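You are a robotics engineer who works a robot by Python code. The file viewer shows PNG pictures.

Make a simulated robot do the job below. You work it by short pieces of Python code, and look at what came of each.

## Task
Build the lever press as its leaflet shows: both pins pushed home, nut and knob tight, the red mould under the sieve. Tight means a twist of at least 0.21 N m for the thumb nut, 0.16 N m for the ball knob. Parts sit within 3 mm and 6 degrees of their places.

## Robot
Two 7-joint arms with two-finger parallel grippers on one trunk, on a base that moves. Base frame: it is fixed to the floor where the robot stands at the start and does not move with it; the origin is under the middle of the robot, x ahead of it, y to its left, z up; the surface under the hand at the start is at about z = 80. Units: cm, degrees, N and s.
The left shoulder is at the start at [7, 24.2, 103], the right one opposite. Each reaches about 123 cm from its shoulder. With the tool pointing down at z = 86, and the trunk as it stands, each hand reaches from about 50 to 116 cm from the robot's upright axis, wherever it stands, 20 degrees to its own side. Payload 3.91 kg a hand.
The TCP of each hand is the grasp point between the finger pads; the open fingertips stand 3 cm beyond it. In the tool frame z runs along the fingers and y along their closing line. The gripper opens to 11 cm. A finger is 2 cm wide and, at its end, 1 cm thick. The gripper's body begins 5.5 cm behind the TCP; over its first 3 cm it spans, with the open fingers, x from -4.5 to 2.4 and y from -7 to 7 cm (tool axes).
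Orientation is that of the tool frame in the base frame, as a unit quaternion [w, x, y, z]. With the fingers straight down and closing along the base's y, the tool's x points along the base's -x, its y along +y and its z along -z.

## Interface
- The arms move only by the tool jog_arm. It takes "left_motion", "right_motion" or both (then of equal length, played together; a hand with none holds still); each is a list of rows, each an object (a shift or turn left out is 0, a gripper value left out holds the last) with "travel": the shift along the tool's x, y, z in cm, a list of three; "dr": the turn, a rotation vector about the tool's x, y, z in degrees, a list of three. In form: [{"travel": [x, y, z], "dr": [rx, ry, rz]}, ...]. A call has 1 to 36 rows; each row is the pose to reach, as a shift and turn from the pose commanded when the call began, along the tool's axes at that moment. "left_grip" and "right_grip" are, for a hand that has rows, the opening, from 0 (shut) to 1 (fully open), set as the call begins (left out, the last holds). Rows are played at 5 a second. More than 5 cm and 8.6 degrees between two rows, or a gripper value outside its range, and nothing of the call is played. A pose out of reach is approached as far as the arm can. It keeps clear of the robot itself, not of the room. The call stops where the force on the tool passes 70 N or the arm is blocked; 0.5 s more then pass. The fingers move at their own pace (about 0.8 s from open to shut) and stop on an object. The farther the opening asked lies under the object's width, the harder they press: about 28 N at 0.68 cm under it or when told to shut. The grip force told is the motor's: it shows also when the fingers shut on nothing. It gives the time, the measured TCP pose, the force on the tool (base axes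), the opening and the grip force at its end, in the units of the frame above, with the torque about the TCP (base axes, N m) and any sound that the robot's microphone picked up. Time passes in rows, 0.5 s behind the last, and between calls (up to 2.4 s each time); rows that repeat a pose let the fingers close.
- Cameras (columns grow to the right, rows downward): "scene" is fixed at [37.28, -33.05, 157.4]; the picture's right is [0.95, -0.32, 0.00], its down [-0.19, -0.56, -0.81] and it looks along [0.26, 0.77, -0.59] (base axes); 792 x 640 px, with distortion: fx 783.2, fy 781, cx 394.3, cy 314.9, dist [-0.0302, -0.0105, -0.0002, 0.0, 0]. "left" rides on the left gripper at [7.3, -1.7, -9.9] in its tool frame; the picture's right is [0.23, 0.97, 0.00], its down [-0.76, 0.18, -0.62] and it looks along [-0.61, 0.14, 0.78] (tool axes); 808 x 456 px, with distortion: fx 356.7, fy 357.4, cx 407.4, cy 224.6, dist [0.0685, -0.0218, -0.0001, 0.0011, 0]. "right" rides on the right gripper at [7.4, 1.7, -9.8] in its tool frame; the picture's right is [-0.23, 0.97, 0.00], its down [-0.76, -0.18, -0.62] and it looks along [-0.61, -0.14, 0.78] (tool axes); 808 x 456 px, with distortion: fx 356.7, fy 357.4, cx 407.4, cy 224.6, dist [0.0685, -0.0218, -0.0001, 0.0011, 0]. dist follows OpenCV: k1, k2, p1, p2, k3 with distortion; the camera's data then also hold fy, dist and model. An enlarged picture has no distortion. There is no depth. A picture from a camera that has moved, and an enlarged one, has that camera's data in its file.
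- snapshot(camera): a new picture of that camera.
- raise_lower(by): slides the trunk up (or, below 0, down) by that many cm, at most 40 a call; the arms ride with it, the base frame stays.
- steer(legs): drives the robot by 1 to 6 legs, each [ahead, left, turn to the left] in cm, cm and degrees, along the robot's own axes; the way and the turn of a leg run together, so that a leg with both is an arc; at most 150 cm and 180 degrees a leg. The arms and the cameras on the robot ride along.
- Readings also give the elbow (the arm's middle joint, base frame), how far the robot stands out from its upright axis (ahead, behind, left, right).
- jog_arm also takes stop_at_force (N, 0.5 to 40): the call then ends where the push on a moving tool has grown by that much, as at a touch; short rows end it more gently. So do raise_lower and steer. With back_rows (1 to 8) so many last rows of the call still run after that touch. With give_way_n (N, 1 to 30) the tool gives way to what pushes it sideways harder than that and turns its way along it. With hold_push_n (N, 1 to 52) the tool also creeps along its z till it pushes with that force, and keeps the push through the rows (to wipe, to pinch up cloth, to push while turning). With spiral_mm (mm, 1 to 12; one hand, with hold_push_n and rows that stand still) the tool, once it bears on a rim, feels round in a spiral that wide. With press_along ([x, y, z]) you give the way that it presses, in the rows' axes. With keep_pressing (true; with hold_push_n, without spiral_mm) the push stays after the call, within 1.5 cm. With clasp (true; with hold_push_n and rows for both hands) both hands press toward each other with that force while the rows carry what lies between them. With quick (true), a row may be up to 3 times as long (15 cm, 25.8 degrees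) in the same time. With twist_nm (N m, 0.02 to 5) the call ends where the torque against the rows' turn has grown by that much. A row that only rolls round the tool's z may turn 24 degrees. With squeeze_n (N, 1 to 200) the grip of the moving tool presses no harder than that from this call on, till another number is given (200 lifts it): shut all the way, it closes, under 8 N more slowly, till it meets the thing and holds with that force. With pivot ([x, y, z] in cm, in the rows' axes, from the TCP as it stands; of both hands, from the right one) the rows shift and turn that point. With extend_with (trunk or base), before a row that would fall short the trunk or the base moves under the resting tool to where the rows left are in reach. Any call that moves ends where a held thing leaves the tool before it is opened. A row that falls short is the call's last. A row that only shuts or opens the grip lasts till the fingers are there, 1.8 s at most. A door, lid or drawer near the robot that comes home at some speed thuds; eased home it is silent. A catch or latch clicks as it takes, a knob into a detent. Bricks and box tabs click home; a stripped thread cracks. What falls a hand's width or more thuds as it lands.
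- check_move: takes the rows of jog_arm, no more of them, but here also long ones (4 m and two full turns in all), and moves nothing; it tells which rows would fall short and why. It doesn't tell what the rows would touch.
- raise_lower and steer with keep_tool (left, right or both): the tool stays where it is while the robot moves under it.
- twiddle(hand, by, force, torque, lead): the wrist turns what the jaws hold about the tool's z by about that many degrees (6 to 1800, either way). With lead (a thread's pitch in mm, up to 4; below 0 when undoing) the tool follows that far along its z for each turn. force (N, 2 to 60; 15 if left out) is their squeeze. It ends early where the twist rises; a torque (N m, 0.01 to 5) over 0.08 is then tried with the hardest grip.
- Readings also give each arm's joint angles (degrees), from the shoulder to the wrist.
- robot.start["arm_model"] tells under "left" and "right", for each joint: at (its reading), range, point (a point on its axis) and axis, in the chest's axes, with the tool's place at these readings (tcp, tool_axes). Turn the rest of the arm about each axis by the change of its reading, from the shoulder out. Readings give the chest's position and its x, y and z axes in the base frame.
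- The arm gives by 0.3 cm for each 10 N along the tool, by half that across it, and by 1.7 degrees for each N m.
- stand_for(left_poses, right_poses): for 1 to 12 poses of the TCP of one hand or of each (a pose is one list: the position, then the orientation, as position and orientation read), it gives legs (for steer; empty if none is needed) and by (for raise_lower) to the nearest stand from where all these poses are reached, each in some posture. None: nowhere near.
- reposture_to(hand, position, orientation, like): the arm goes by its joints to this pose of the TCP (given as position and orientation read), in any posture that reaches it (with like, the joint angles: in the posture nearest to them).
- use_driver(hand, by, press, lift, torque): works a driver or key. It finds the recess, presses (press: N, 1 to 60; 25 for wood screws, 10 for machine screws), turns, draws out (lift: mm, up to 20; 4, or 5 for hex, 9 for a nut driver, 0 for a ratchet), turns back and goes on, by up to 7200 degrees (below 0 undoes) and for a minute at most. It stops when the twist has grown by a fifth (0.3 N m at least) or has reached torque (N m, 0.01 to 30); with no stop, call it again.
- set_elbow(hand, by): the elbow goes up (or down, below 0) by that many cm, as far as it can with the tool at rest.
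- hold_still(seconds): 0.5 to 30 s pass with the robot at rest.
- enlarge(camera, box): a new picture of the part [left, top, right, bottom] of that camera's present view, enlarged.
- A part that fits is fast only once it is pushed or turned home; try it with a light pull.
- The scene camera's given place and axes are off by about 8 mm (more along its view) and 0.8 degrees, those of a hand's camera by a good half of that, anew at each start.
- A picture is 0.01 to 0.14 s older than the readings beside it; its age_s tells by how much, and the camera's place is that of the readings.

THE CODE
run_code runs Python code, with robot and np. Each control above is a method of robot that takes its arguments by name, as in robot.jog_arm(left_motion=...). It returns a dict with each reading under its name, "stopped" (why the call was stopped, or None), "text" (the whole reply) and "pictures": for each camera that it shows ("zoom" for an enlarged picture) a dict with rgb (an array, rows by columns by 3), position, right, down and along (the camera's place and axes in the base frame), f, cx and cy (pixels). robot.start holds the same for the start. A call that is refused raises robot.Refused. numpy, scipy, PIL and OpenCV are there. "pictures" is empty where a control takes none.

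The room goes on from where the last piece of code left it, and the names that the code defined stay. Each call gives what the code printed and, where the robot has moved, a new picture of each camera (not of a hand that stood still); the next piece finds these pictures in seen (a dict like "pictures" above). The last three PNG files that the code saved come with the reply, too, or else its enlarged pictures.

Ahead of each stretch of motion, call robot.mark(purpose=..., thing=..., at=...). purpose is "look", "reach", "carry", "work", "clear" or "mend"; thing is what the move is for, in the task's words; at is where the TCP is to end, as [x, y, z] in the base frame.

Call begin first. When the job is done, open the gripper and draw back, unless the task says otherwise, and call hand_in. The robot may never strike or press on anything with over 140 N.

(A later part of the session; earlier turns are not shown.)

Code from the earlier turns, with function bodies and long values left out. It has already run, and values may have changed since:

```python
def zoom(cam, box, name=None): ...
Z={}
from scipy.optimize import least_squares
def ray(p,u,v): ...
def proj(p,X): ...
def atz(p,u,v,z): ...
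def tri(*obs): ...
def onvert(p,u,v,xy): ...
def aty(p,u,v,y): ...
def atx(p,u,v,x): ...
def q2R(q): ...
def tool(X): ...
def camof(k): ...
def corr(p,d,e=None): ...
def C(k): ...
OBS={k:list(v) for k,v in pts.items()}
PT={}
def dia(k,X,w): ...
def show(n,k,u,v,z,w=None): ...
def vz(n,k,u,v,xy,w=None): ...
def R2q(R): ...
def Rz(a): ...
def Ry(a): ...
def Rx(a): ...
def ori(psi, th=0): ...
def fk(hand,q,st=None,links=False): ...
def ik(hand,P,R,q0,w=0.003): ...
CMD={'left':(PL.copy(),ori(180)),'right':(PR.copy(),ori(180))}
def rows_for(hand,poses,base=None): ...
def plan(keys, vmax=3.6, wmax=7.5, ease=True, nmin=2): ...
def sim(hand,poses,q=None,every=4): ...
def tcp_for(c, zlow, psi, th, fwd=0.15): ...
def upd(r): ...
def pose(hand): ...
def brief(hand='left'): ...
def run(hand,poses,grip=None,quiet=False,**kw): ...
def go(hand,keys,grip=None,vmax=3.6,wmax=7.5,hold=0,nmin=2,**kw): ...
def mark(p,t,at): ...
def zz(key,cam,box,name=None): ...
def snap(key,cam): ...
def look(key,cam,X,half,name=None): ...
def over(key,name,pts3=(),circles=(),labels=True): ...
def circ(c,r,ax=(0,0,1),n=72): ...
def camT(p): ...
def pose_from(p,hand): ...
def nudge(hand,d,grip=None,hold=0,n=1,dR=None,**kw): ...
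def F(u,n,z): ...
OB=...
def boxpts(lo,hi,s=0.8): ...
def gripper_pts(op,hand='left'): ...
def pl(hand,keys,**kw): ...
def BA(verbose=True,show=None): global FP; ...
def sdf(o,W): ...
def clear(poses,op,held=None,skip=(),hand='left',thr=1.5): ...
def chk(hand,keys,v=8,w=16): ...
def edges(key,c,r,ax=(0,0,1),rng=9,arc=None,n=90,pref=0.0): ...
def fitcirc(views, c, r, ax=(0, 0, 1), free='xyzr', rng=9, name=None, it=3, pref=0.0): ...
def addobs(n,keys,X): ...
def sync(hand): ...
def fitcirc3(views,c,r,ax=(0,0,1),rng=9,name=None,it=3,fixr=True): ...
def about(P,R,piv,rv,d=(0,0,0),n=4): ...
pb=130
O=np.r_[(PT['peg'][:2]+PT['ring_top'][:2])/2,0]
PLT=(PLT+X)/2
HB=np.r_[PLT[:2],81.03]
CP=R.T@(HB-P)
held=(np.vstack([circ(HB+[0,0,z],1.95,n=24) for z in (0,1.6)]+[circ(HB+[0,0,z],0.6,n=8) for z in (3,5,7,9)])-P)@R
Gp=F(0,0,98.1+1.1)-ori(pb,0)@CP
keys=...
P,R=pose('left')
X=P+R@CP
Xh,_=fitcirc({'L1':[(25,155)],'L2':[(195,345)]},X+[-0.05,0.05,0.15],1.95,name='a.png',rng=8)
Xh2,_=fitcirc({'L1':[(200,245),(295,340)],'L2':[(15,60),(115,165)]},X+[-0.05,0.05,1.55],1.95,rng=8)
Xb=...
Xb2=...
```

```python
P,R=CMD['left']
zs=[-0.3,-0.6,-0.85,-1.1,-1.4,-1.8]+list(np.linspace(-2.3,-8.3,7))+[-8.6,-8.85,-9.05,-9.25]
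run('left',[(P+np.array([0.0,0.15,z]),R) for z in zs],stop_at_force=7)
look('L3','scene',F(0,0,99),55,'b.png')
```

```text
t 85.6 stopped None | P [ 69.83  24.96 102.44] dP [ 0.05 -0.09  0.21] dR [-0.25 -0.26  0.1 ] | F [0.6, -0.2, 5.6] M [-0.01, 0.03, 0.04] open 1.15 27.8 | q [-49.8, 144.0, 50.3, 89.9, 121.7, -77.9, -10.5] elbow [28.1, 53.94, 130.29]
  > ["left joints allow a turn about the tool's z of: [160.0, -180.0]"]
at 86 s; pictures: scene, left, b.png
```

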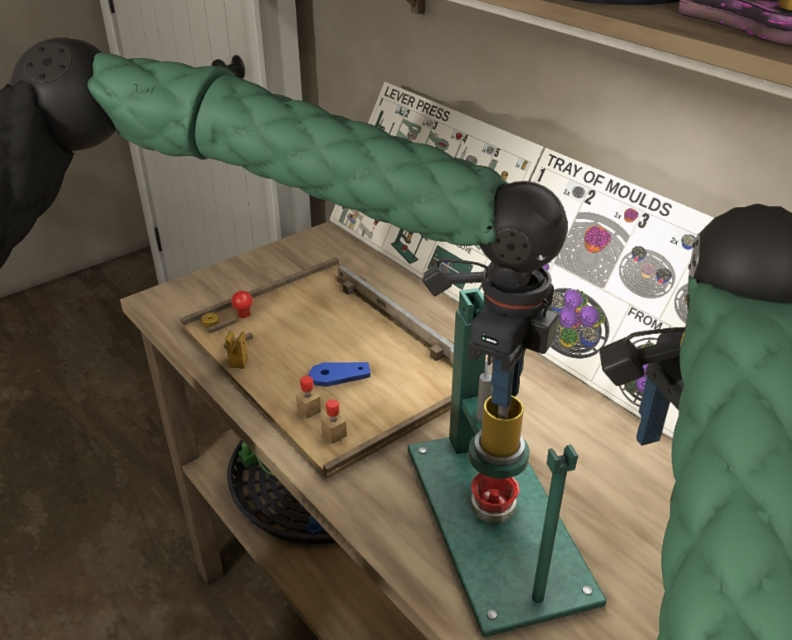

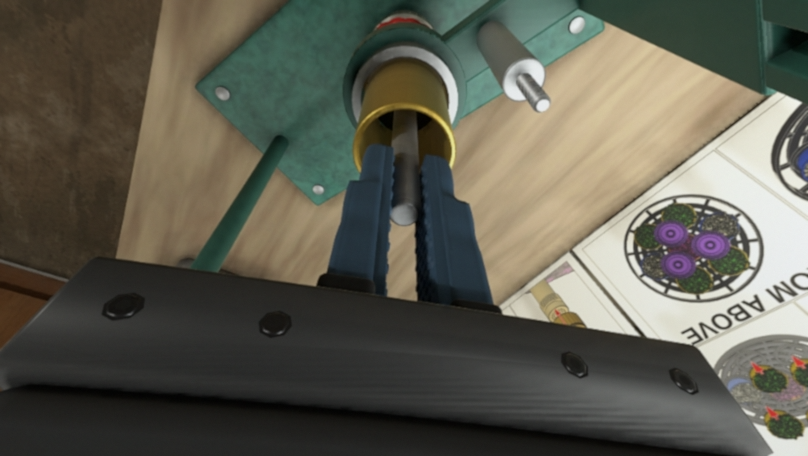

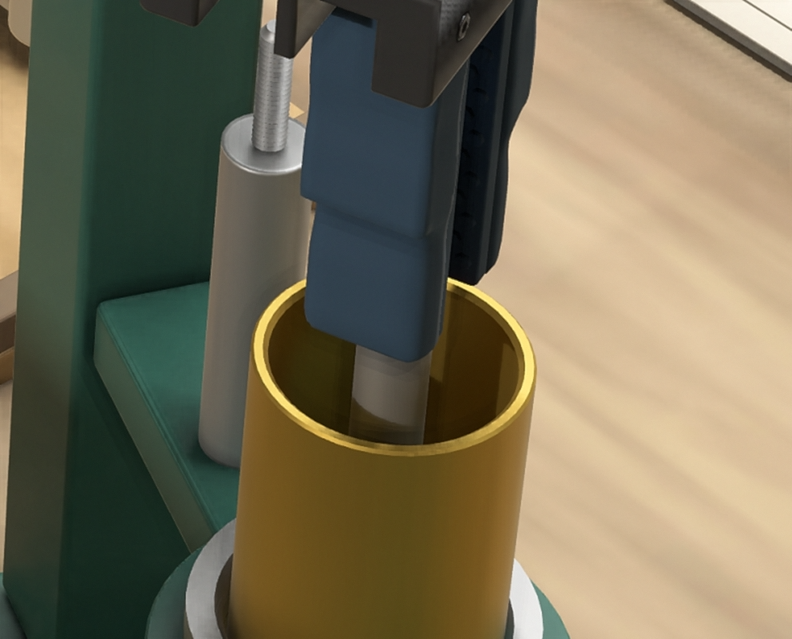

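```python
OB['rod']=('c',O,0.6,91,102.5)
sync('left');P,R=CMD['left'];CMD['left']=(P-[0,0,0.2],R)
BB=PT['blue_big'].copy();BS=PT['blue_small'].copy();ab=np.degrees(np.arctan2(*(BS-BB)[:2][::-1]));print(BB,BS,ab,np.linalg.norm(BS-BB))
pbl=180+ab;Gbl=np.r_[BB[:2],84.2]
k1=[[*(P+[0,0,4.3]),pb,0],[64,28,107.5,135,0],[59.5,42,103,150,0],[*(Gbl+[0.3,-1.5,9]),pbl-3,0],[*(Gbl+[0,0,4]),pbl,0]]
clear(pl('left',k1+[[*Gbl,pbl,0]],vmax=1.5),5.9,skip=('floor',),thr=2);chk('left',k1)
mark('clear','plunger',P+[0,0,4.3])
run('left',[(P,R)]*2,grip=0.53,quiet=True)
mark('reach','blue guide plate',Gbl)
go('left',k1,vmax=3.3)
look('M1','left',BB+[2,0,0],130);over('M1','a.png',['blue_big','blue_small']);look('M2','scene',F(0,0,100),45,'b.png');snap('M0','left')
```

```text
[56.   56.99 81.92] [61.42 56.14 81.92] -8.920297649457181 5.490133177615901
clear {'finger/blue': (0.35, 36), 'finger/blk1': (1.85, 36)} of 37
8 every row is in reach
  > ["left joints allow a turn about the tool's z of: [160.0, -180.0]"]
t 90.9 stopped None | P [56.   57.11 88.39] dP [0.   0.12 0.19] dR [ 0.02  0.23 -0.25] | F [0.0, -0.5, 0.2] M [-0.03, 0.02, -0.01] open 5.84 0.1 | q [-38.7, 113.3, 30.9, 102.4, 105.4, -76.5, 15.0] elbow [9.04, 73.34, 118.8]
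  > ["left joints allow a turn about the tool's z of: [180.0, -180.0]"]
M1 blue_big 410.5 114.1
M1 blue_small 346.2 384.2
at 91 s; pictures: scene, left, a.png, b.png
```

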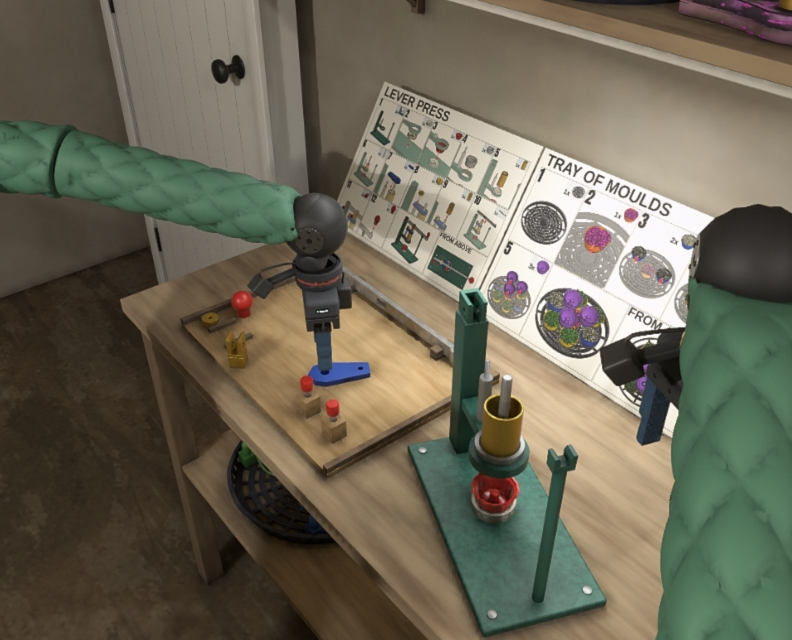

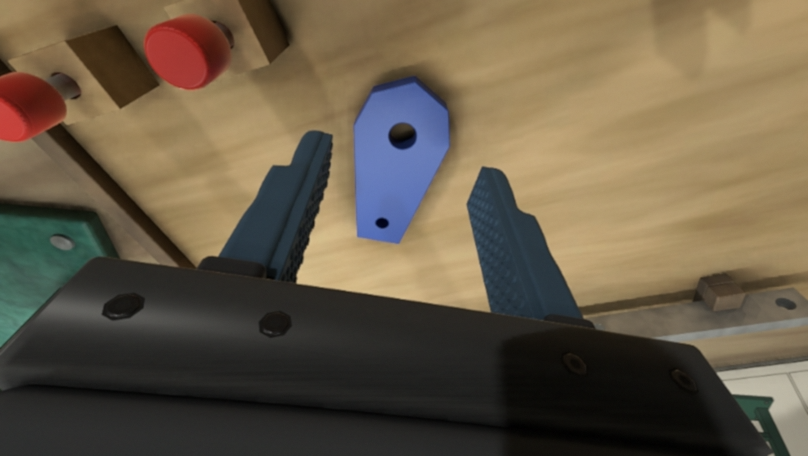

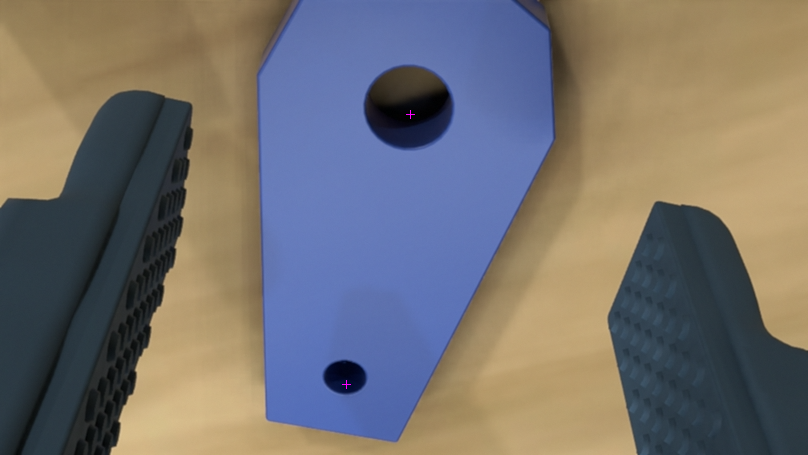

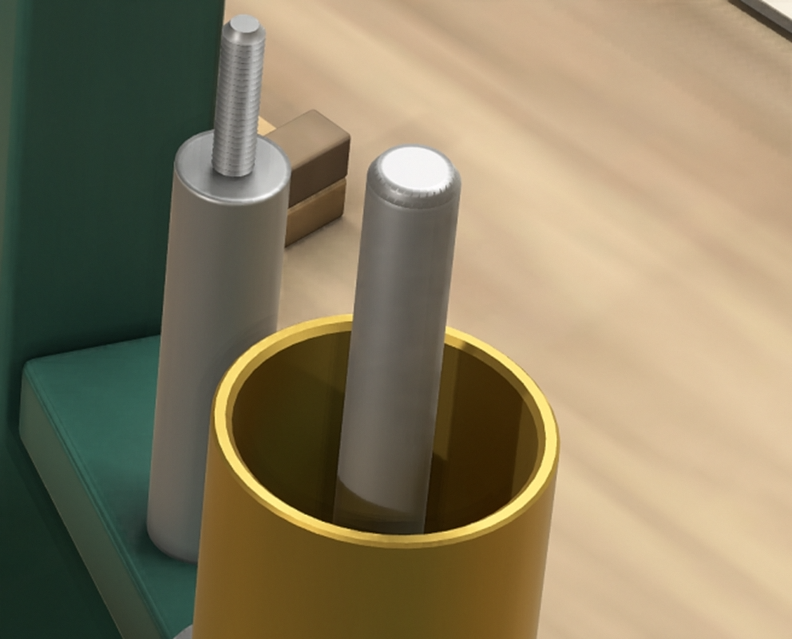

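```python
Xa,ra=fitcirc({'M1':None},BB,0.68,free='xyr',rng=10);Xb,rb=fitcirc({'M1':None},BS,0.37,free='xyr',rng=10)
addobs('blue_big',['M1'],Xa);addobs('blue_small',['M1'],Xb)
zz('M3','left',[0,0,300,170],'a.png')
OBS['stud_top'].append(('M2',245,24))
print('rod top',atz(C('M2'),415,168,102.45))
sync('left');Gbl=np.r_[((Xa+BB)/2)[:2],84.2]
go('left',[[*Gbl,pbl,0]],vmax=1.6)
nudge('left',[0,0,0],grip=0.0,hold=1)
zz('M4','left',[270,80,530,310],'b.png');look('M5','scene',BB+[1,0,1],50,'c.png')
```

```text
circle [55.893, 56.945, 81.92, 0.688] mad 0.004 90
circle [61.252, 56.104, 81.917, 0.391] mad 0.001 90
rod top [ 69.91  25.06 102.45]
t 92.2 stopped None | P [56.04 56.88 84.28] dP [ 0.1  -0.09  0.08] dR [0.24 0.1  0.09] | F [-0.4, -1.1, -0.3] M [0.02, 0.01, 0.01] open 5.84 0.1 | q [-41.6, 113.5, 29.8, 102.8, 103.9, -72.5, 15.8] elbow [10.23, 73.34, 118.15]
  > ["left joints allow a turn about the tool's z of: [190.0, -160.0]"]
t 93.2 stopped None | P [56.13 56.98 84.27] dP [0.19 0.01 0.07] dR [0.02 0.23 0.09] | F [0.6, -0.1, 0.5] M [0.0, 0.01, 0.01] open 4.66 27.9 | q [-41.7, 113.6, 29.9, 102.6, 104.1, -72.5, 15.6] elbow [10.23, 73.34, 118.15]
  > ["left joints allow a turn about the tool's z of: [190.0, -160.0]"]
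at 93 s; pictures: scene, left, a.png, b.png, c.png
```

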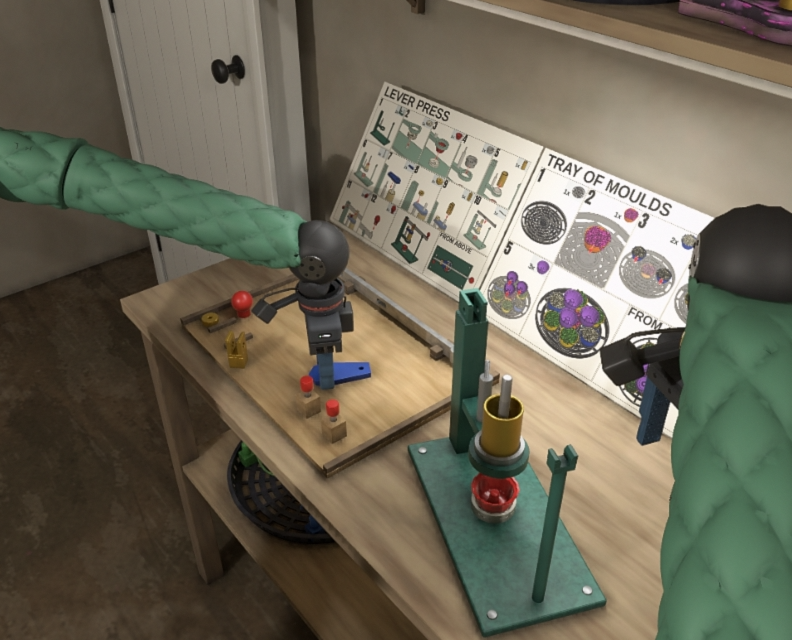

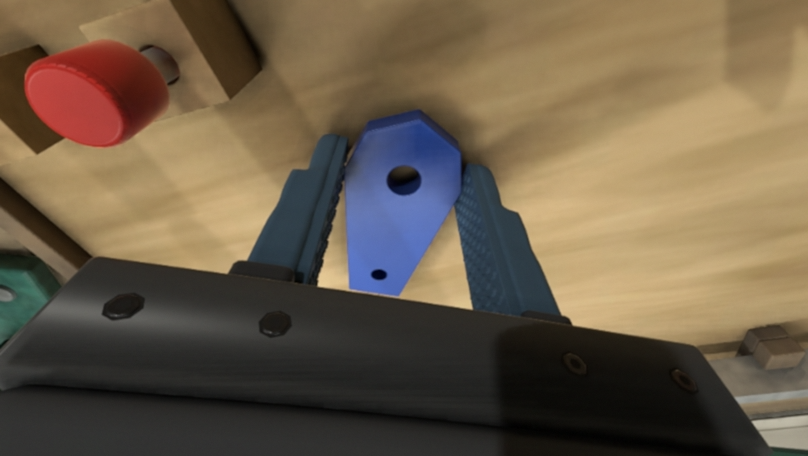

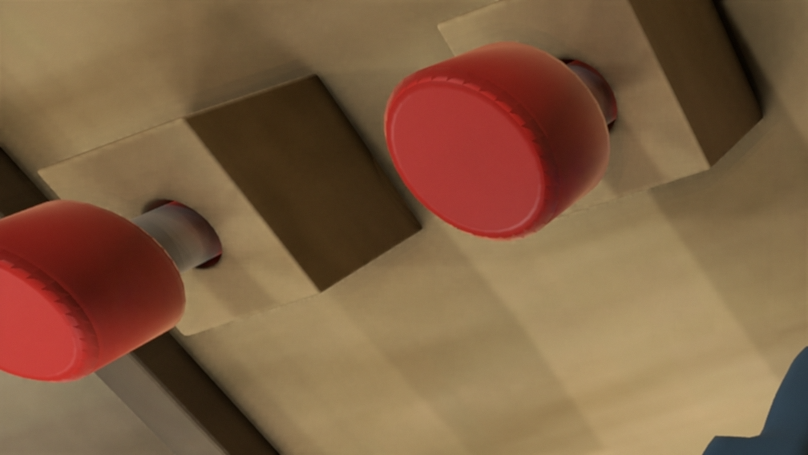

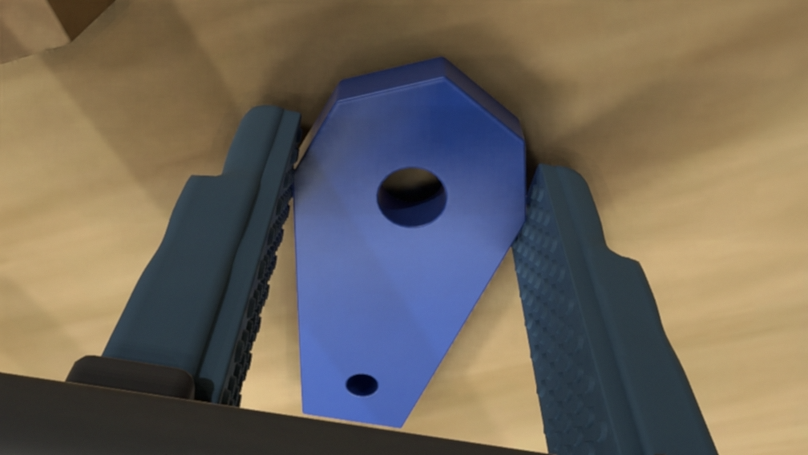

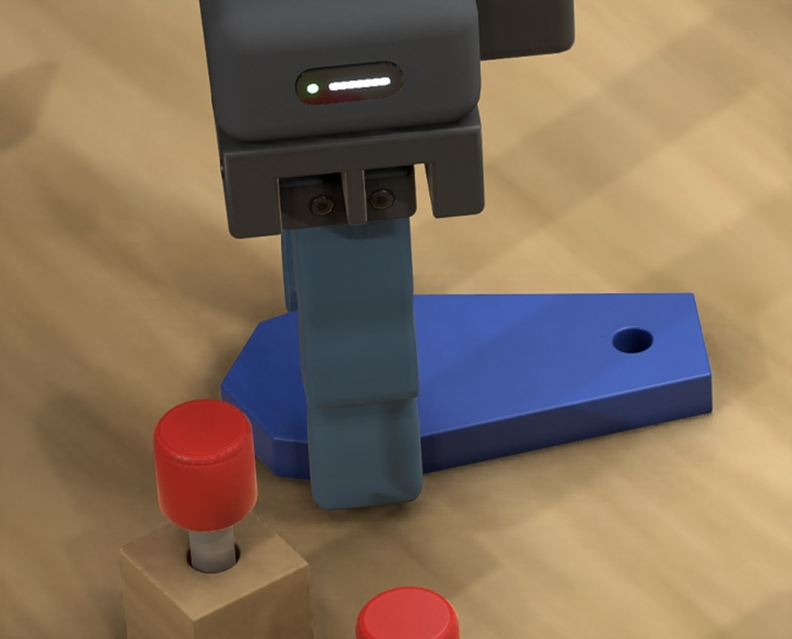

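```python
OBS['pin1'].append(('M3',467,158))
sync('left');P,R=CMD['left']
Pc,Rc=pose_from(Z['M4'],'left')
zb_=81.85
Xa,ra=fitcirc({'M4':None},np.r_[BB[:2],zb_],0.69,free='xy',rng=10);Xb,rb=fitcirc({'M4':None},np.r_[BS[:2],zb_],0.39,free='xy',rng=10)
HA=Rc.T@(Xa-Pc);HS=Rc.T@(Xb-Pc);print(HA,HS,np.linalg.norm(HA-HS),np.degrees(np.arctan2(*(HA-HS)[:2][::-1])))
out=np.array([[62.98,57.11],[62.55,54.57],[56.32,59.28],[54.59,59.01],[53.4,57.3],[53.99,55.45],[55.6,54.62],[59.5,58.2],[59,54.6]])
held=(np.vstack([np.c_[out,np.full(len(out),z)] for z in (81,81.9)])-P)@R
OB.pop('blue');OB.pop('blue2')
ST_=PT['stud_top'];RT=atz(C('M2'),415,168,102.4);print(RT,ST_,np.linalg.norm((ST_-RT)[:2]),np.degrees(np.arctan2(*(ST_-O)[:2][::-1])))
pp=266.9+np.degrees(np.arctan2(*(HA-HS)[:2][::-1]))
Gp=np.r_[RT[:2],102.45+0.9+1.1]-ori(pp,0)@HA;print(Gp,pp)
keys=[[*(P+[0,0,4]),pbl+2,0],[58,50,98,190,0],[59.5,34,107,232,0],[64.5,26,108.5,260,0],[*(Gp+[-1.2,0.1,0.8]),pp,0],[*Gp,pp,0]]
clear(pl('left',keys,vmax=1.5),4.7,held,skip=('floor',),thr=2.5);chk('left',keys)
mark('carry','blue guide plate onto the rod and the stud',Gp-[0,0,5.3])
go('left',keys,vmax=3.3)
P,R=pose('left');X=P+R@HA
zz('N1','left',[270,80,530,310]);look('N2','scene',X+[0,1.5,-1],50);snap('N0','left')
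cs=[(X,0.69),(P+R@HS,0.39),(RT,0.45),(ST_,0.2)]
over('N2','b.png',[],cs);over('N1','a.png',[],cs)
```

```text
circle [56.024, 56.828, 81.85, 0.69] mad 0.005 90
circle [61.421, 55.968, 81.85, 0.39] mad 0.004 90
[-0.02 -0.01  2.27] [-5.49 -0.05  2.26] 5.465767496651039 0.3833751594355282
[ 69.94  25.12 102.4 ] [ 70.06  30.51 100.64] 5.392781985961682 87.31381210987577
[ 69.92  25.09 106.72] 267.2833751594355
clear {'finger/blk1': (2.49, 0), 'held/rod': (1.95, 34), 'finger/rod': (2.04, 34)} of 35
9 every row is in reach
t 97.3 stopped None | P [ 69.67  24.98 106.75] dP [-0.25 -0.11  0.03] dR [ 0.24 -0.25  0.12] | F [-0.7, 0.3, -0.2] M [-0.01, 0.04, -0.01] open 4.66 27.8 | q [-46.5, 145.3, 49.0, 88.4, 124.5, -80.1, 125.4] elbow [27.13, 52.4, 132.97]
  > ["left joints allow a turn about the tool's z of: [300.0, -40.0]"]
at 97 s; pictures: scene, left, b.png, a.png
```

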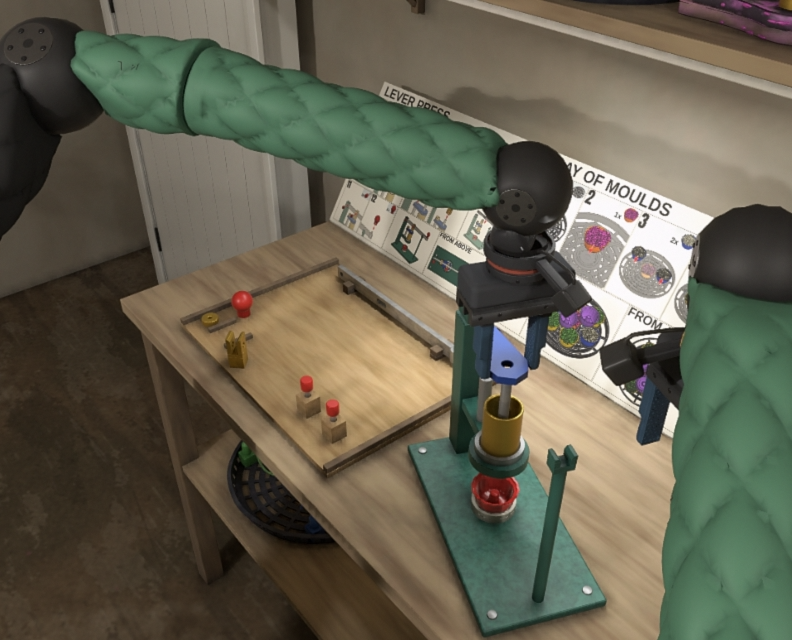

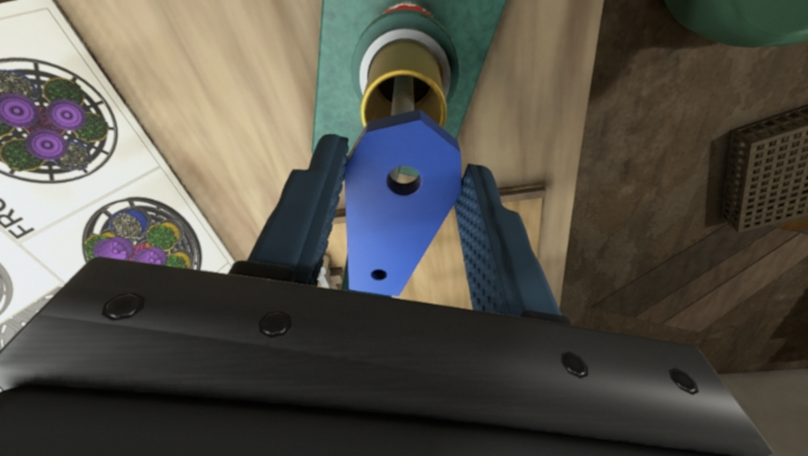

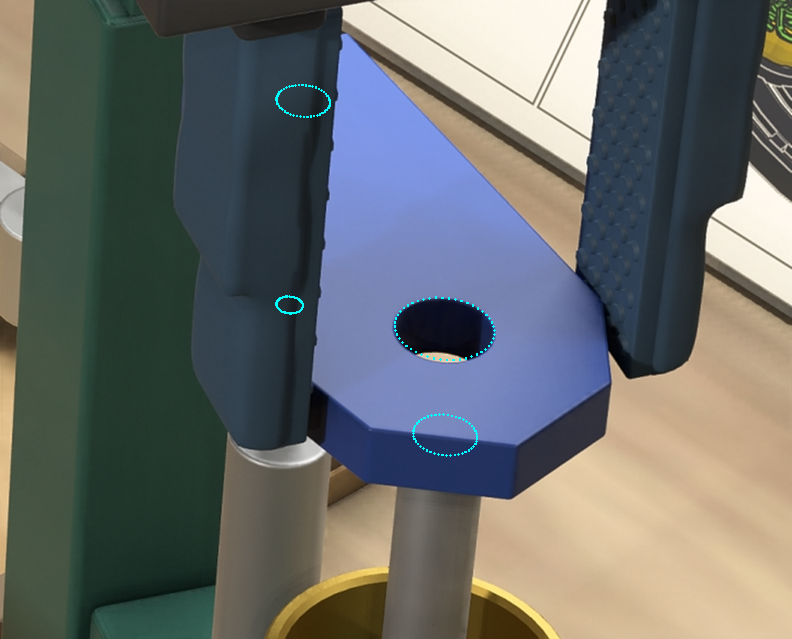

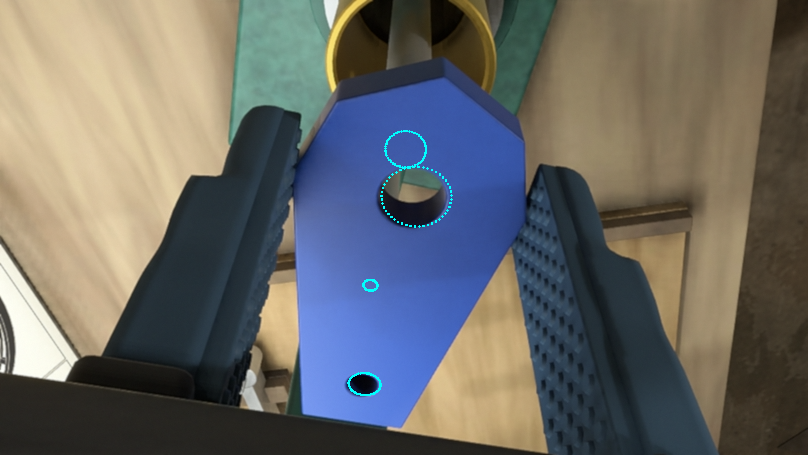

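```python
zz('N3','left',[320,0,480,135])
Xbar,_=fitcirc({'N3':[(10,170)],'M2':[(190,350)]},F(0,0,98.13),2.09,name='a.png',rng=8,pref=-0.3)
Xsv,_=fitcirc({'N3':[(10,170)],'I2':[(20,160),(200,340)]},F(0,0,92.45),2.955,name='b.png',rng=8)
Xa,ra=fitcirc({'N1':None,'N2':[(0,200)]},X,0.69,free='xyz',rng=8,name='c.png')
Xb,rb=fitcirc({'N1':None},np.r_[(P+R@HS)[:2],Xa[2]],0.39,free='xy',rng=8)
print(Xa-Xbar,Xb-ST_,np.linalg.norm(Xb-Xa),np.degrees(np.arctan2(*(Xb-Xa)[:2][::-1])))
```

```text
circle [69.783, 24.942, 98.21, 2.102] mad 0.008 71
circle [69.818, 25.077, 92.367, 2.958] mad 0.005 84
circle [69.782, 25.134, 104.351, 0.69] mad 0.010 142
circle [70.045, 30.676, 104.351, 0.39] mad 0.007 90
[-0.    0.19  6.14] [-0.01  0.17  3.71] 5.548331090779833 87.29089830745694
at 97 s; pictures: a.png, b.png, c.png
```

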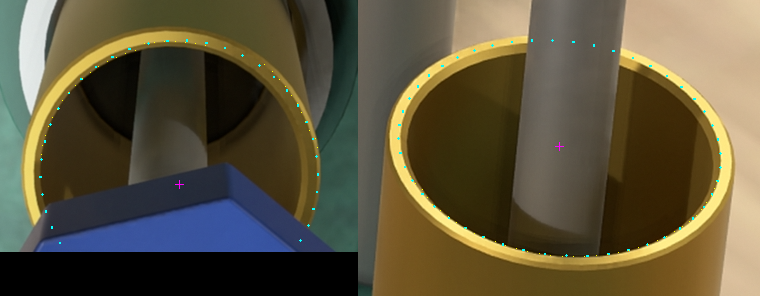

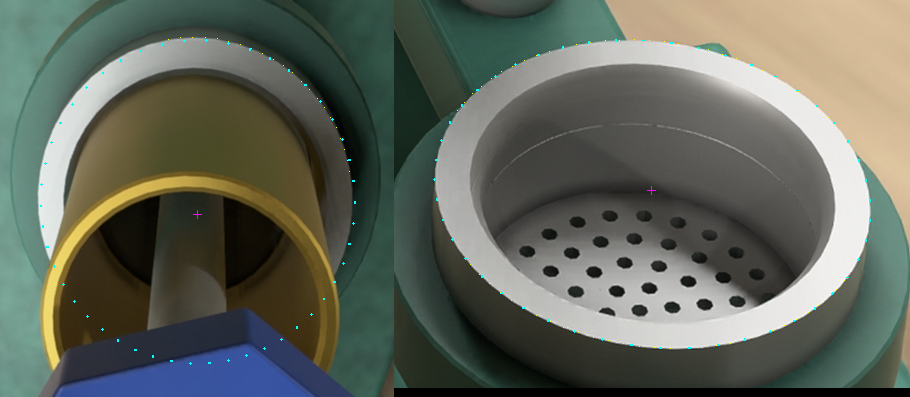

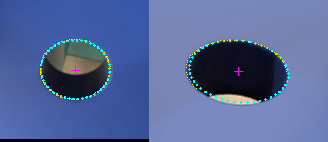

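```python
P,R=CMD['left']
zs=[-0.35,-0.7,-1.0,-1.3,-1.65,-2.05,-2.45,-2.75,-3.0,-3.25,-3.55,-3.95,-4.4,-4.8,-5.15,-5.4,-5.6,-5.8]
run('left',[(P+np.array([0.08,-0.04,z]),R) for z in zs],stop_at_force=5)
zz('N4','left',[270,80,530,310],'a.png');look('N5','scene',F(1.5,0,99),50,'b.png')
```

```text
t 101.5 stopped stopped in row 18 (left hand): the force on the tool changed by as much as was asked; the commanded pose now lies on the row's line, as far along as the tool got | P [ 69.9   25.04 101.44] dP [-0.1  -0.01  0.52] dR [ 0.16 -0.17  0.12] | F [0.8, -1.6, 0.3] M [-0.04, 0.01, 0.04] open 4.66 27.6 | q [-49.3, 144.7, 48.2, 90.3, 122.3, -76.4, 126.5] elbow [28.32, 53.28, 130.75]
  > ["left joints allow a turn about the tool's z of: [300.0, -40.0]", "stopped in row 18 (left hand): the force on the tool changed by as much as was asked; the commanded pose now lies on the row's line, as far along as the tool got"]
at 102 s; pictures: scene, left, a.png, b.png
```

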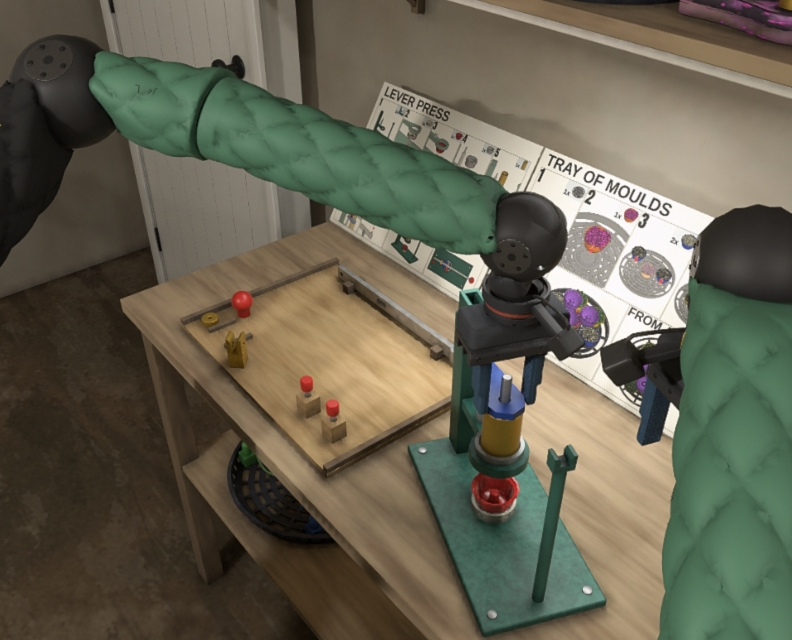

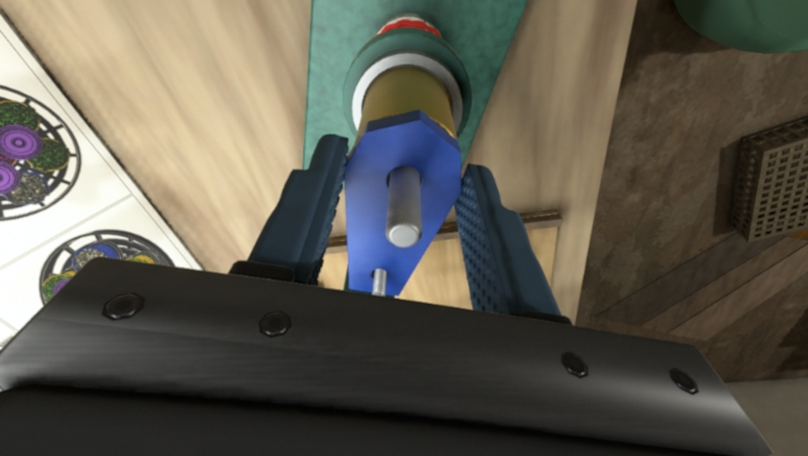

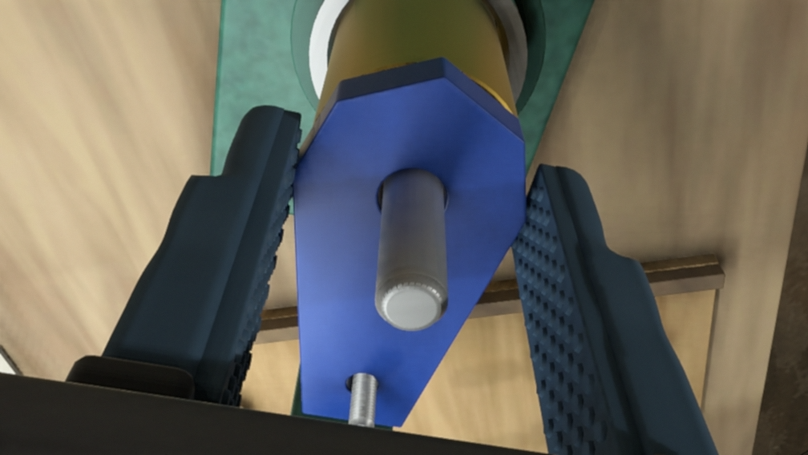

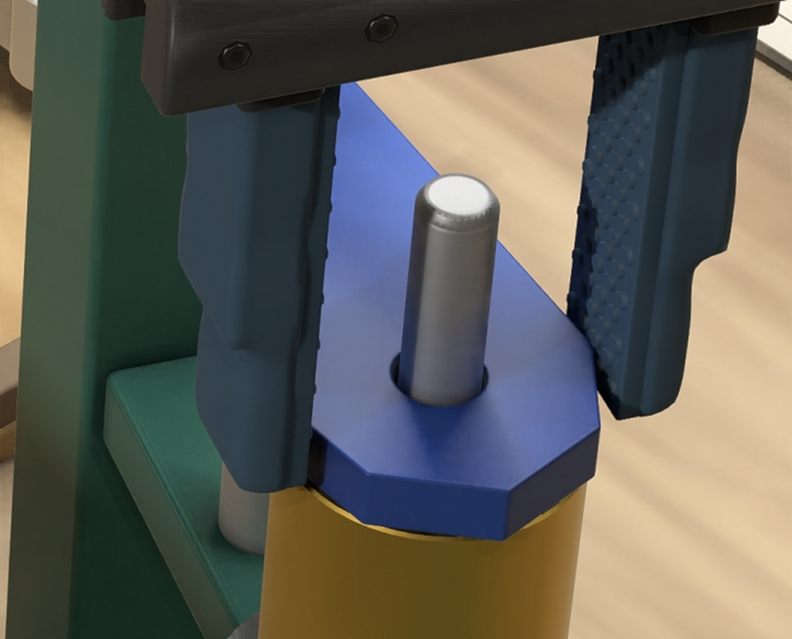

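```python
OBS['rod_top']=[('N4',413,305),('N5',457,195)]
BA(show=['nut','rod_top','stud_top','pin1'])
NU=PT['nut'].copy()
e1=[show('strip1 bottom','s1',u,v,81.0) for u,v in [(155,383),(315,318)]];vz('strip top','s1',153,366,e1[0])
show('strip1 back','s1',141,351,81.65);show('strip1 back','s1',300,288,81.65)
e2=[show('strip2 bottom','s1',u,v,81.0) for u,v in [(250,478),(414,411)]]
e3=[show('rim bottom','s1',u,v,81.0) for u,v in [(0,333),(280,220)]];vz('rim top','s1',0,308,e3[0])
vz('nut bot','s1',157,316,NU,106);vz('nut top','s1',153,288,NU,106)
fitcirc({'G3':[(100,280)],'s1':[(0,180)]},NU,1.47,name='a.png',rng=8)
```

```text
cost 38.8 FP [0.96 0.05 2.91] ('scene', [0.21, -0.05, -2.03, 0.66, -0.38, -0.03]) ('left', [0.13, 0.02, 0.05, -0.16, -0.02, 0.15]) ('right', [0.16, 0.49, 0.87, -0.81, -0.35, 0.48])
PE {27: [0.02, -0.05, -0.03, -0.02, 0.07, 0.0], 30: [0.03, 0.04, -0.01, -0.06, 0.09, 0.04], 36: [0.01, 0.03, -0.04, -0.06, 0.02, 0.02], 40: [0.01, 0.08, -0.0, -0.06, 0.0, -0.0]}
nut [41.09 76.57 82.38]
rod_top [ 69.81  24.97 102.59]
stud_top [ 70.07  30.5  100.62]
pin1 [51.82 50.28 86.89]
[('ring_top', 'H1', [-3.5, -2.5])]
strip1 bottom [40.62 74.04 81.  ] 
strip1 bottom [45.27 75.68 81.  ] 
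strip top [40.64 74.04 81.57] err 0.03 
strip1 back [40.42 74.74 81.65] 
strip1 back [45.03 76.32 81.65] 
strip2 bottom [42.46 68.94 81.  ] 
strip2 bottom [47.13 70.5  81.  ] 
rim bottom [36.84 77.78 81.  ] 
rim bottom [45.08 80.81 81.  ] 
rim top [36.97 77.78 81.83] err 0.13 
nut bot [41.07 76.58 81.43] err 0.02 dia 2.95
nut top [41.09 76.57 82.38] err 0.00 dia 2.94
circle [41.079, 76.603, 82.366, 1.383] mad 0.014 80
at 102 s; pictures: a.png
```

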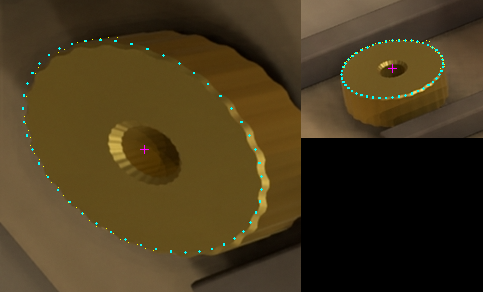

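```python
def fitball(views,c,r,rng=12,name=None):
    x=np.r_[c,r]
    for it in range(3):
        RY={}
        for key,arc in views.items():
            o=C(key)['position'];v=x[:3]-o;D=np.linalg.norm(v);v/=D
            cc_=o+v*(D-x[3]**2/D);rr=x[3]*np.sqrt(1-(x[3]/D)**2)
            RY[key]=[ray(C(key),u,w) for u,w in edges(key,cc_,rr,v,rng if it==0 else 5,arc)]
        def res(z): return np.array([np.linalg.norm(np.cross(z[:3]-o,d))-z[3] for k in RY for o,d in RY[k]])
        s=least_squares(res,x,loss='cauchy',f_scale=0.02);x=s.x
    print('ball',x.round(3),'mad %.3f'%np.median(np.abs(s.fun)),len(s.fun));return x[:3],x[3]
k0=tri((C('s1'),349,189),(C('G3'),520,226))[0];print(k0)
KN,rk=fitball({'s1':[(-40,220)],'G3':[(60,330)]},k0,1.8,rng=25)
OB['knob']=('s',KN,rk);OB['nut']=('c',NU,1.48,81,82.4)
OB['strip1']=('b',np.array([42.83,75.2]),19.4,2.47,0.38,81,81.62);OB['rim']=('b',np.array([40.85,79.65]),20,8,0.4,81,81.85)
OB['plate']=('b',F(2.2,0,0),87,4.8,2.35,98.1,99.05)
for a in (105,112,120,130):
    print(a,end=' ');clear([(np.r_[NU[:2],84.42],ori(a,0))],3.7,skip=('floor','nut'),thr=1.5)
```

```text
[46.88 77.61 83.76]
ball [46.86 77.54 83.8   1.79] mad 0.014 129
105 clear {'finger/knob': (0.7, 0), 'finger/strip1': (0.28, 0), 'finger/rim': (1.33, 0)} of 1
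112 clear {'finger/knob': (0.6, 0), 'finger/strip1': (0.58, 0), 'finger/rim': (1.47, 0)} of 1
120 clear {'finger/knob': (0.6, 0), 'finger/strip1': (0.39, 0), 'finger/rim': (1.09, 0)} of 1
130 clear {'finger/knob': (0.82, 0), 'finger/strip1': (0.09, 0), 'finger/rim': (0.66, 0)} of 1
at 102 s; pictures: none, as the robot has not moved
```

```python
sync('left');P,R=CMD['left'];pn=115
Gn=np.r_[NU[:2],84.42]
k1=[[*(P+[0,0,4.7]),pp,0],[63.5,28,108,245,0],[54,50,103,180,0],[*(Gn+[1.5,-3.5,10]),pn+10,0],[*(Gn+[0,0,5]),pn,0]]
clear(pl('left',k1,vmax=1.5),5.8,skip=('floor',),thr=2);chk('left',k1)
mark('clear','blue guide plate',P+[0,0,4.7])
run('left',[(P,R)]*2,grip=0.52,quiet=True)
mark('reach','thumb nut',Gn)
go('left',k1,vmax=3.4)
look('O1','left',NU+[1.5,0,0],130);look('O2','scene',F(2.5,0,100),45,'b.png');snap('O0','left')
X,r_=fitcirc({'O1':[(185,355)]},NU,1.45,free='xyr',rng=10);over('O1','a.png',['nut',X],[(X,r_)])
```

```text
clear {'finger/barrel': (1.28, 0), 'finger/plate': (0.52, 0), 'finger/rod': (1.79, 4), 'finger/knob': (1.4, 48)} of 49
12 every row is in reach
  > ["left joints allow a turn about the tool's z of: [300.0, -40.0]"]
t 107.6 stopped None | P [41.07 76.66 89.38] dP [-0.02  0.09 -0.04] dR [ 0.13 -0.22  0.16] | F [0.2, 0.6, 0.5] M [-0.01, 0.01, -0.01] open 5.76 0.1 | q [-37.5, 82.6, 50.0, 102.4, 86.3, -102.5, -58.2] elbow [-8.8, 78.4, 98.33]
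  > ["left joints allow a turn about the tool's z of: [110.0, -230.0]"]
circle [41.091, 76.726, 82.382, 1.367] mad 0.011 44
O1 nut 332.4 174.1
at 108 s; pictures: scene, left, b.png, a.png
```

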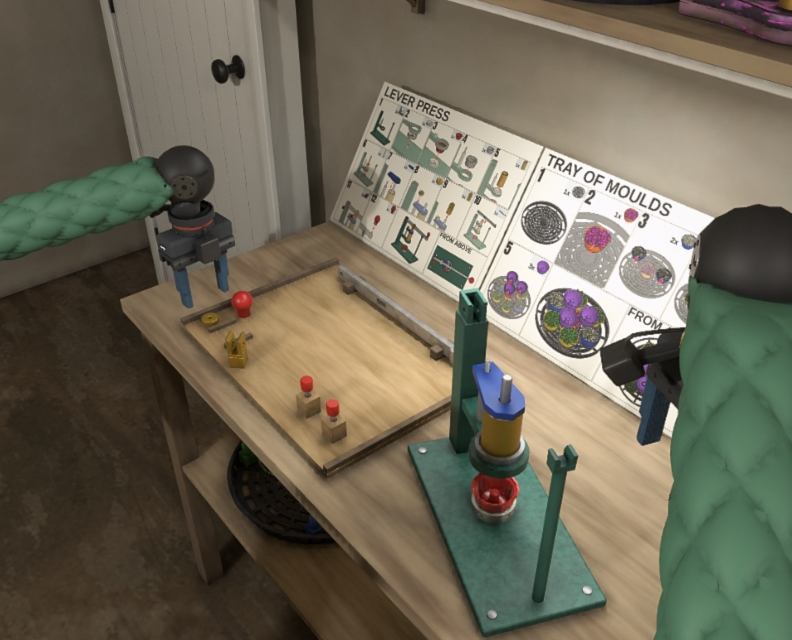

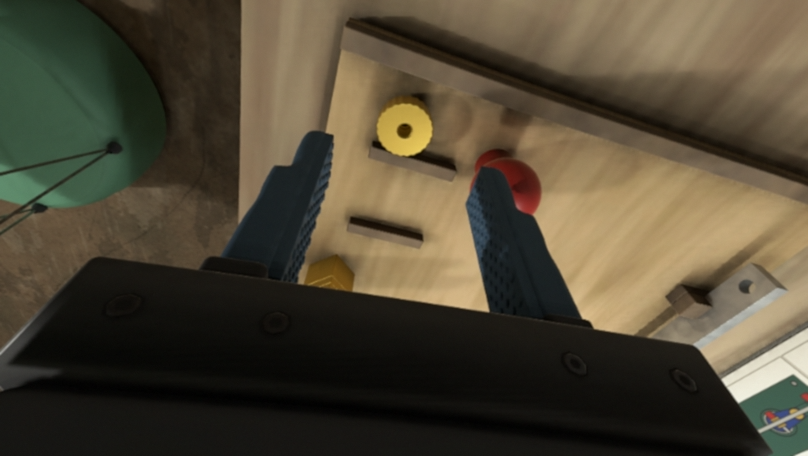

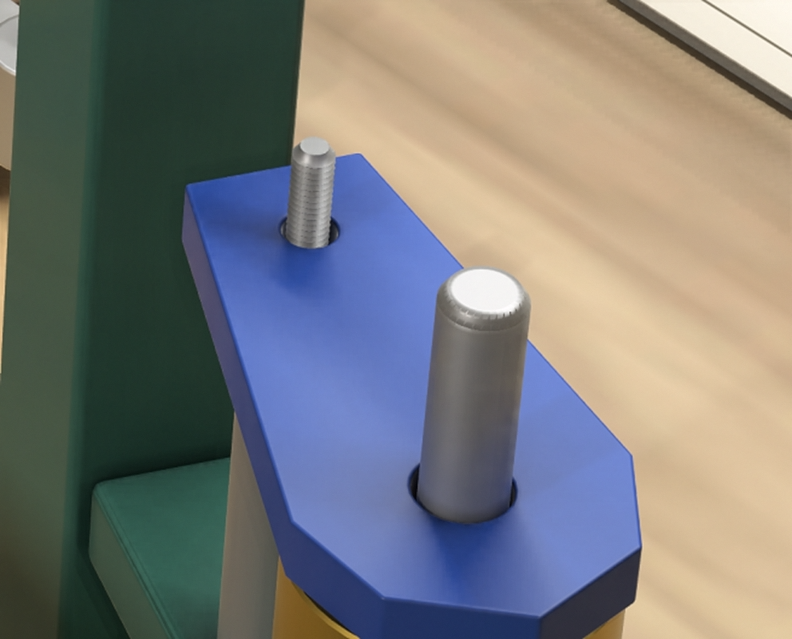

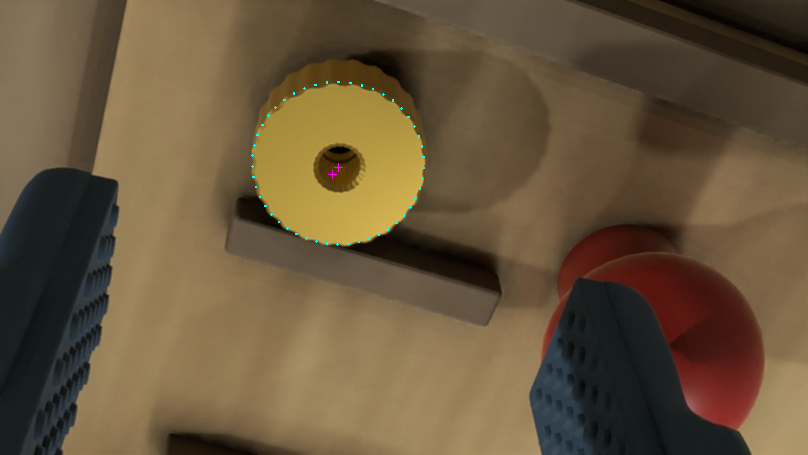

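```python
addobs('nut',['O1'],X);BA(show=['nut']);NU=PT['nut'].copy()
Xn=atz(C('O1'),*proj(C('O1'),NU)[0],NU[2])
sync('left');P,R=CMD['left']
Gn=np.r_[(NU[:2]+X[:2])/2,84.42]-Rz(pn-90)@[0.05,0,0];print(Gn)
R1=ori(pn,0);d=Gn-P
ps_=[(P+d*[a,a,b],R1) for a,b in ((0.5,0.02),(0.9,0.06),(1,0.12),(1,0.25),(1,0.5),(1,0.75),(1,0.93),(1,1))]
run('left',ps_,grip=0.335,stop_at_force=6)
look('O3','left',NU+[1,0,0],130,'a.png');look('O4','scene',NU+[1.5,0,1],40,'b.png')
```

```text
cost 39.6 FP [0.96 0.04 2.91] ('scene', [0.2, -0.05, -2.03, 0.66, -0.37, -0.02]) ('left', [0.13, 0.01, 0.06, -0.15, -0.02, 0.17]) ('right', [0.16, 0.49, 0.88, -0.8, -0.35, 0.48])
PE {30: [0.04, 0.04, -0.01, -0.06, 0.09, 0.04], 36: [0.02, 0.03, -0.04, -0.06, 0.02, 0.02], 40: [0.01, 0.08, -0.0, -0.06, 0.0, -0.0], 42: [-0.03, 0.03, 0.01, -0.04, -0.03, -0.01]}
nut [41.1  76.65 82.33]
[('ring_top', 'H1', [-3.5, -2.5])]
[41.05 76.66 84.42]
t 110.3 stopped None | P [41.07 76.63 84.33] dP [ 0.02 -0.03 -0.09] dR [ 0.04 -0.16  0.  ] | F [-0.5, -0.4, 0.8] M [0.01, 0.0, 0.02] open 3.67 0.1 | q [-41.1, 81.8, 48.3, 102.7, 85.1, -97.5, -58.4] elbow [-9.84, 78.09, 97.8]
  > ["left joints allow a turn about the tool's z of: [110.0, -230.0]"]
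at 110 s; pictures: scene, left, a.png, b.png
```

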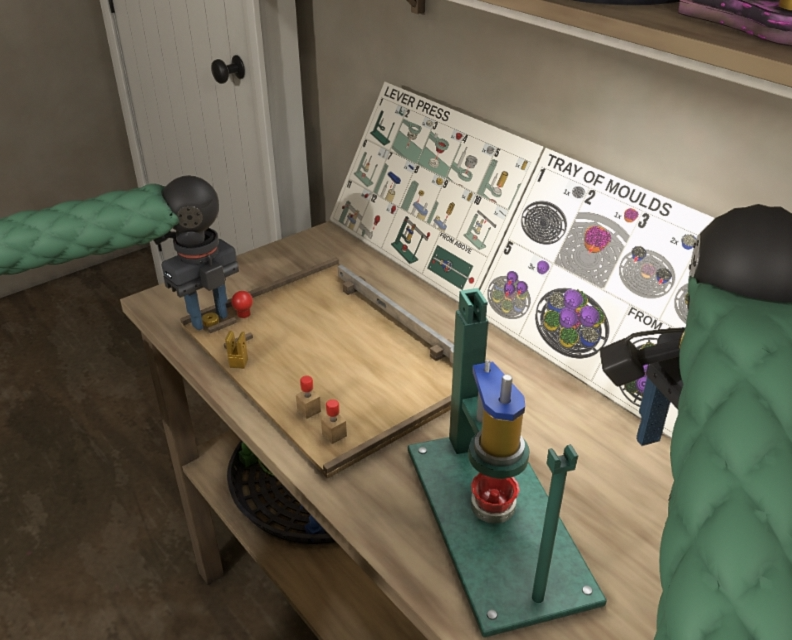

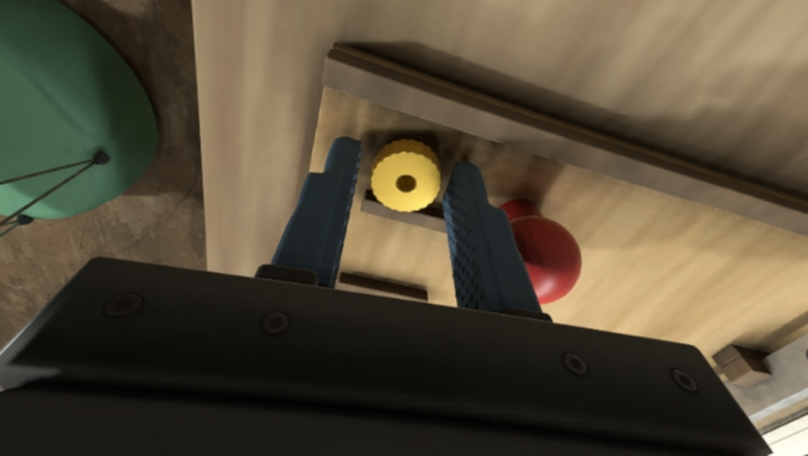

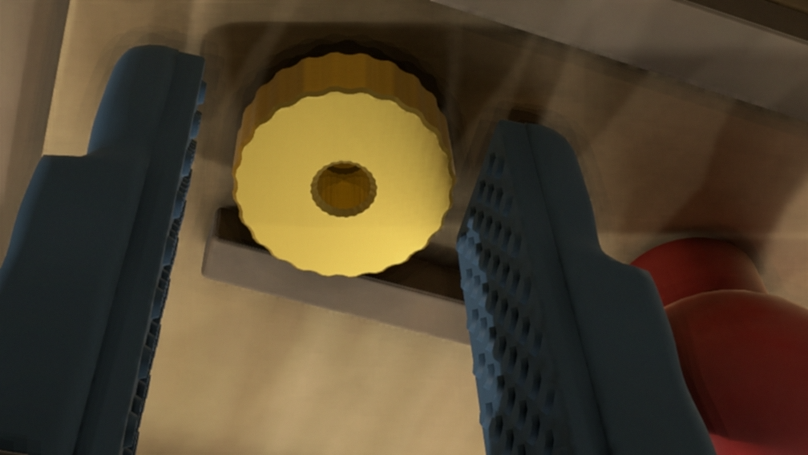

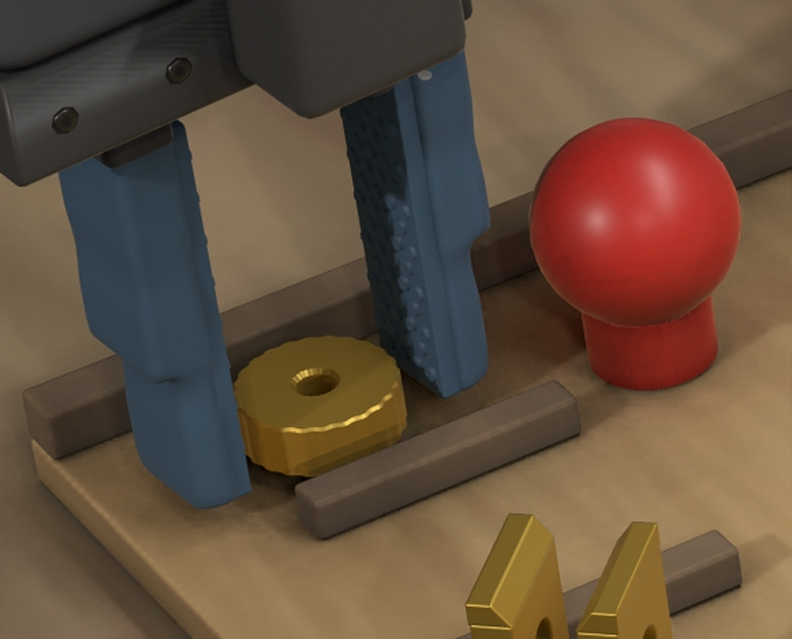

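```python
def intool(key,X,hand='left'):
    p=Z[key];Pc,Rc=pose_from(p,hand);return Rc.T@(X-Pc)
X,r_=fitcirc({'O3':None},NU,0.41,free='xyr',rng=7);off=intool('O3',X);print(off)
P,R=CMD['left']
nudge('left',R@np.array([off[0],0,0]),grip=0.0,hold=2)
look('O5','left',NU,100,'a.png')
X,r_=fitcirc({'O5':None},NU,0.41,free='xyr',rng=14,name='b.png');HN=intool('O5',X);print(HN)
```

```text
circle [41.116, 76.621, 82.331, 0.414] mad 0.003 90
[-0.04  0.08  2.1 ]
t 111.5 stopped None | P [41.09 76.61 84.43] dP [ 0.02 -0.02  0.01] dR [-0.16 -0.04 -0.25] | F [0.4, -0.2, 0.0] M [-0.04, -0.02, 0.0] open 2.59 27.4 | q [-41.0, 81.9, 48.2, 102.8, 85.2, -97.5, -58.5] elbow [-9.21, 78.15, 97.42]
  > ["left joints allow a turn about the tool's z of: [110.0, -230.0]"]
circle [41.076, 76.667, 82.331, 0.413] mad 0.003 90
[ 0.1 -0.   2. ]
at 112 s; pictures: scene, left, a.png, b.png
```

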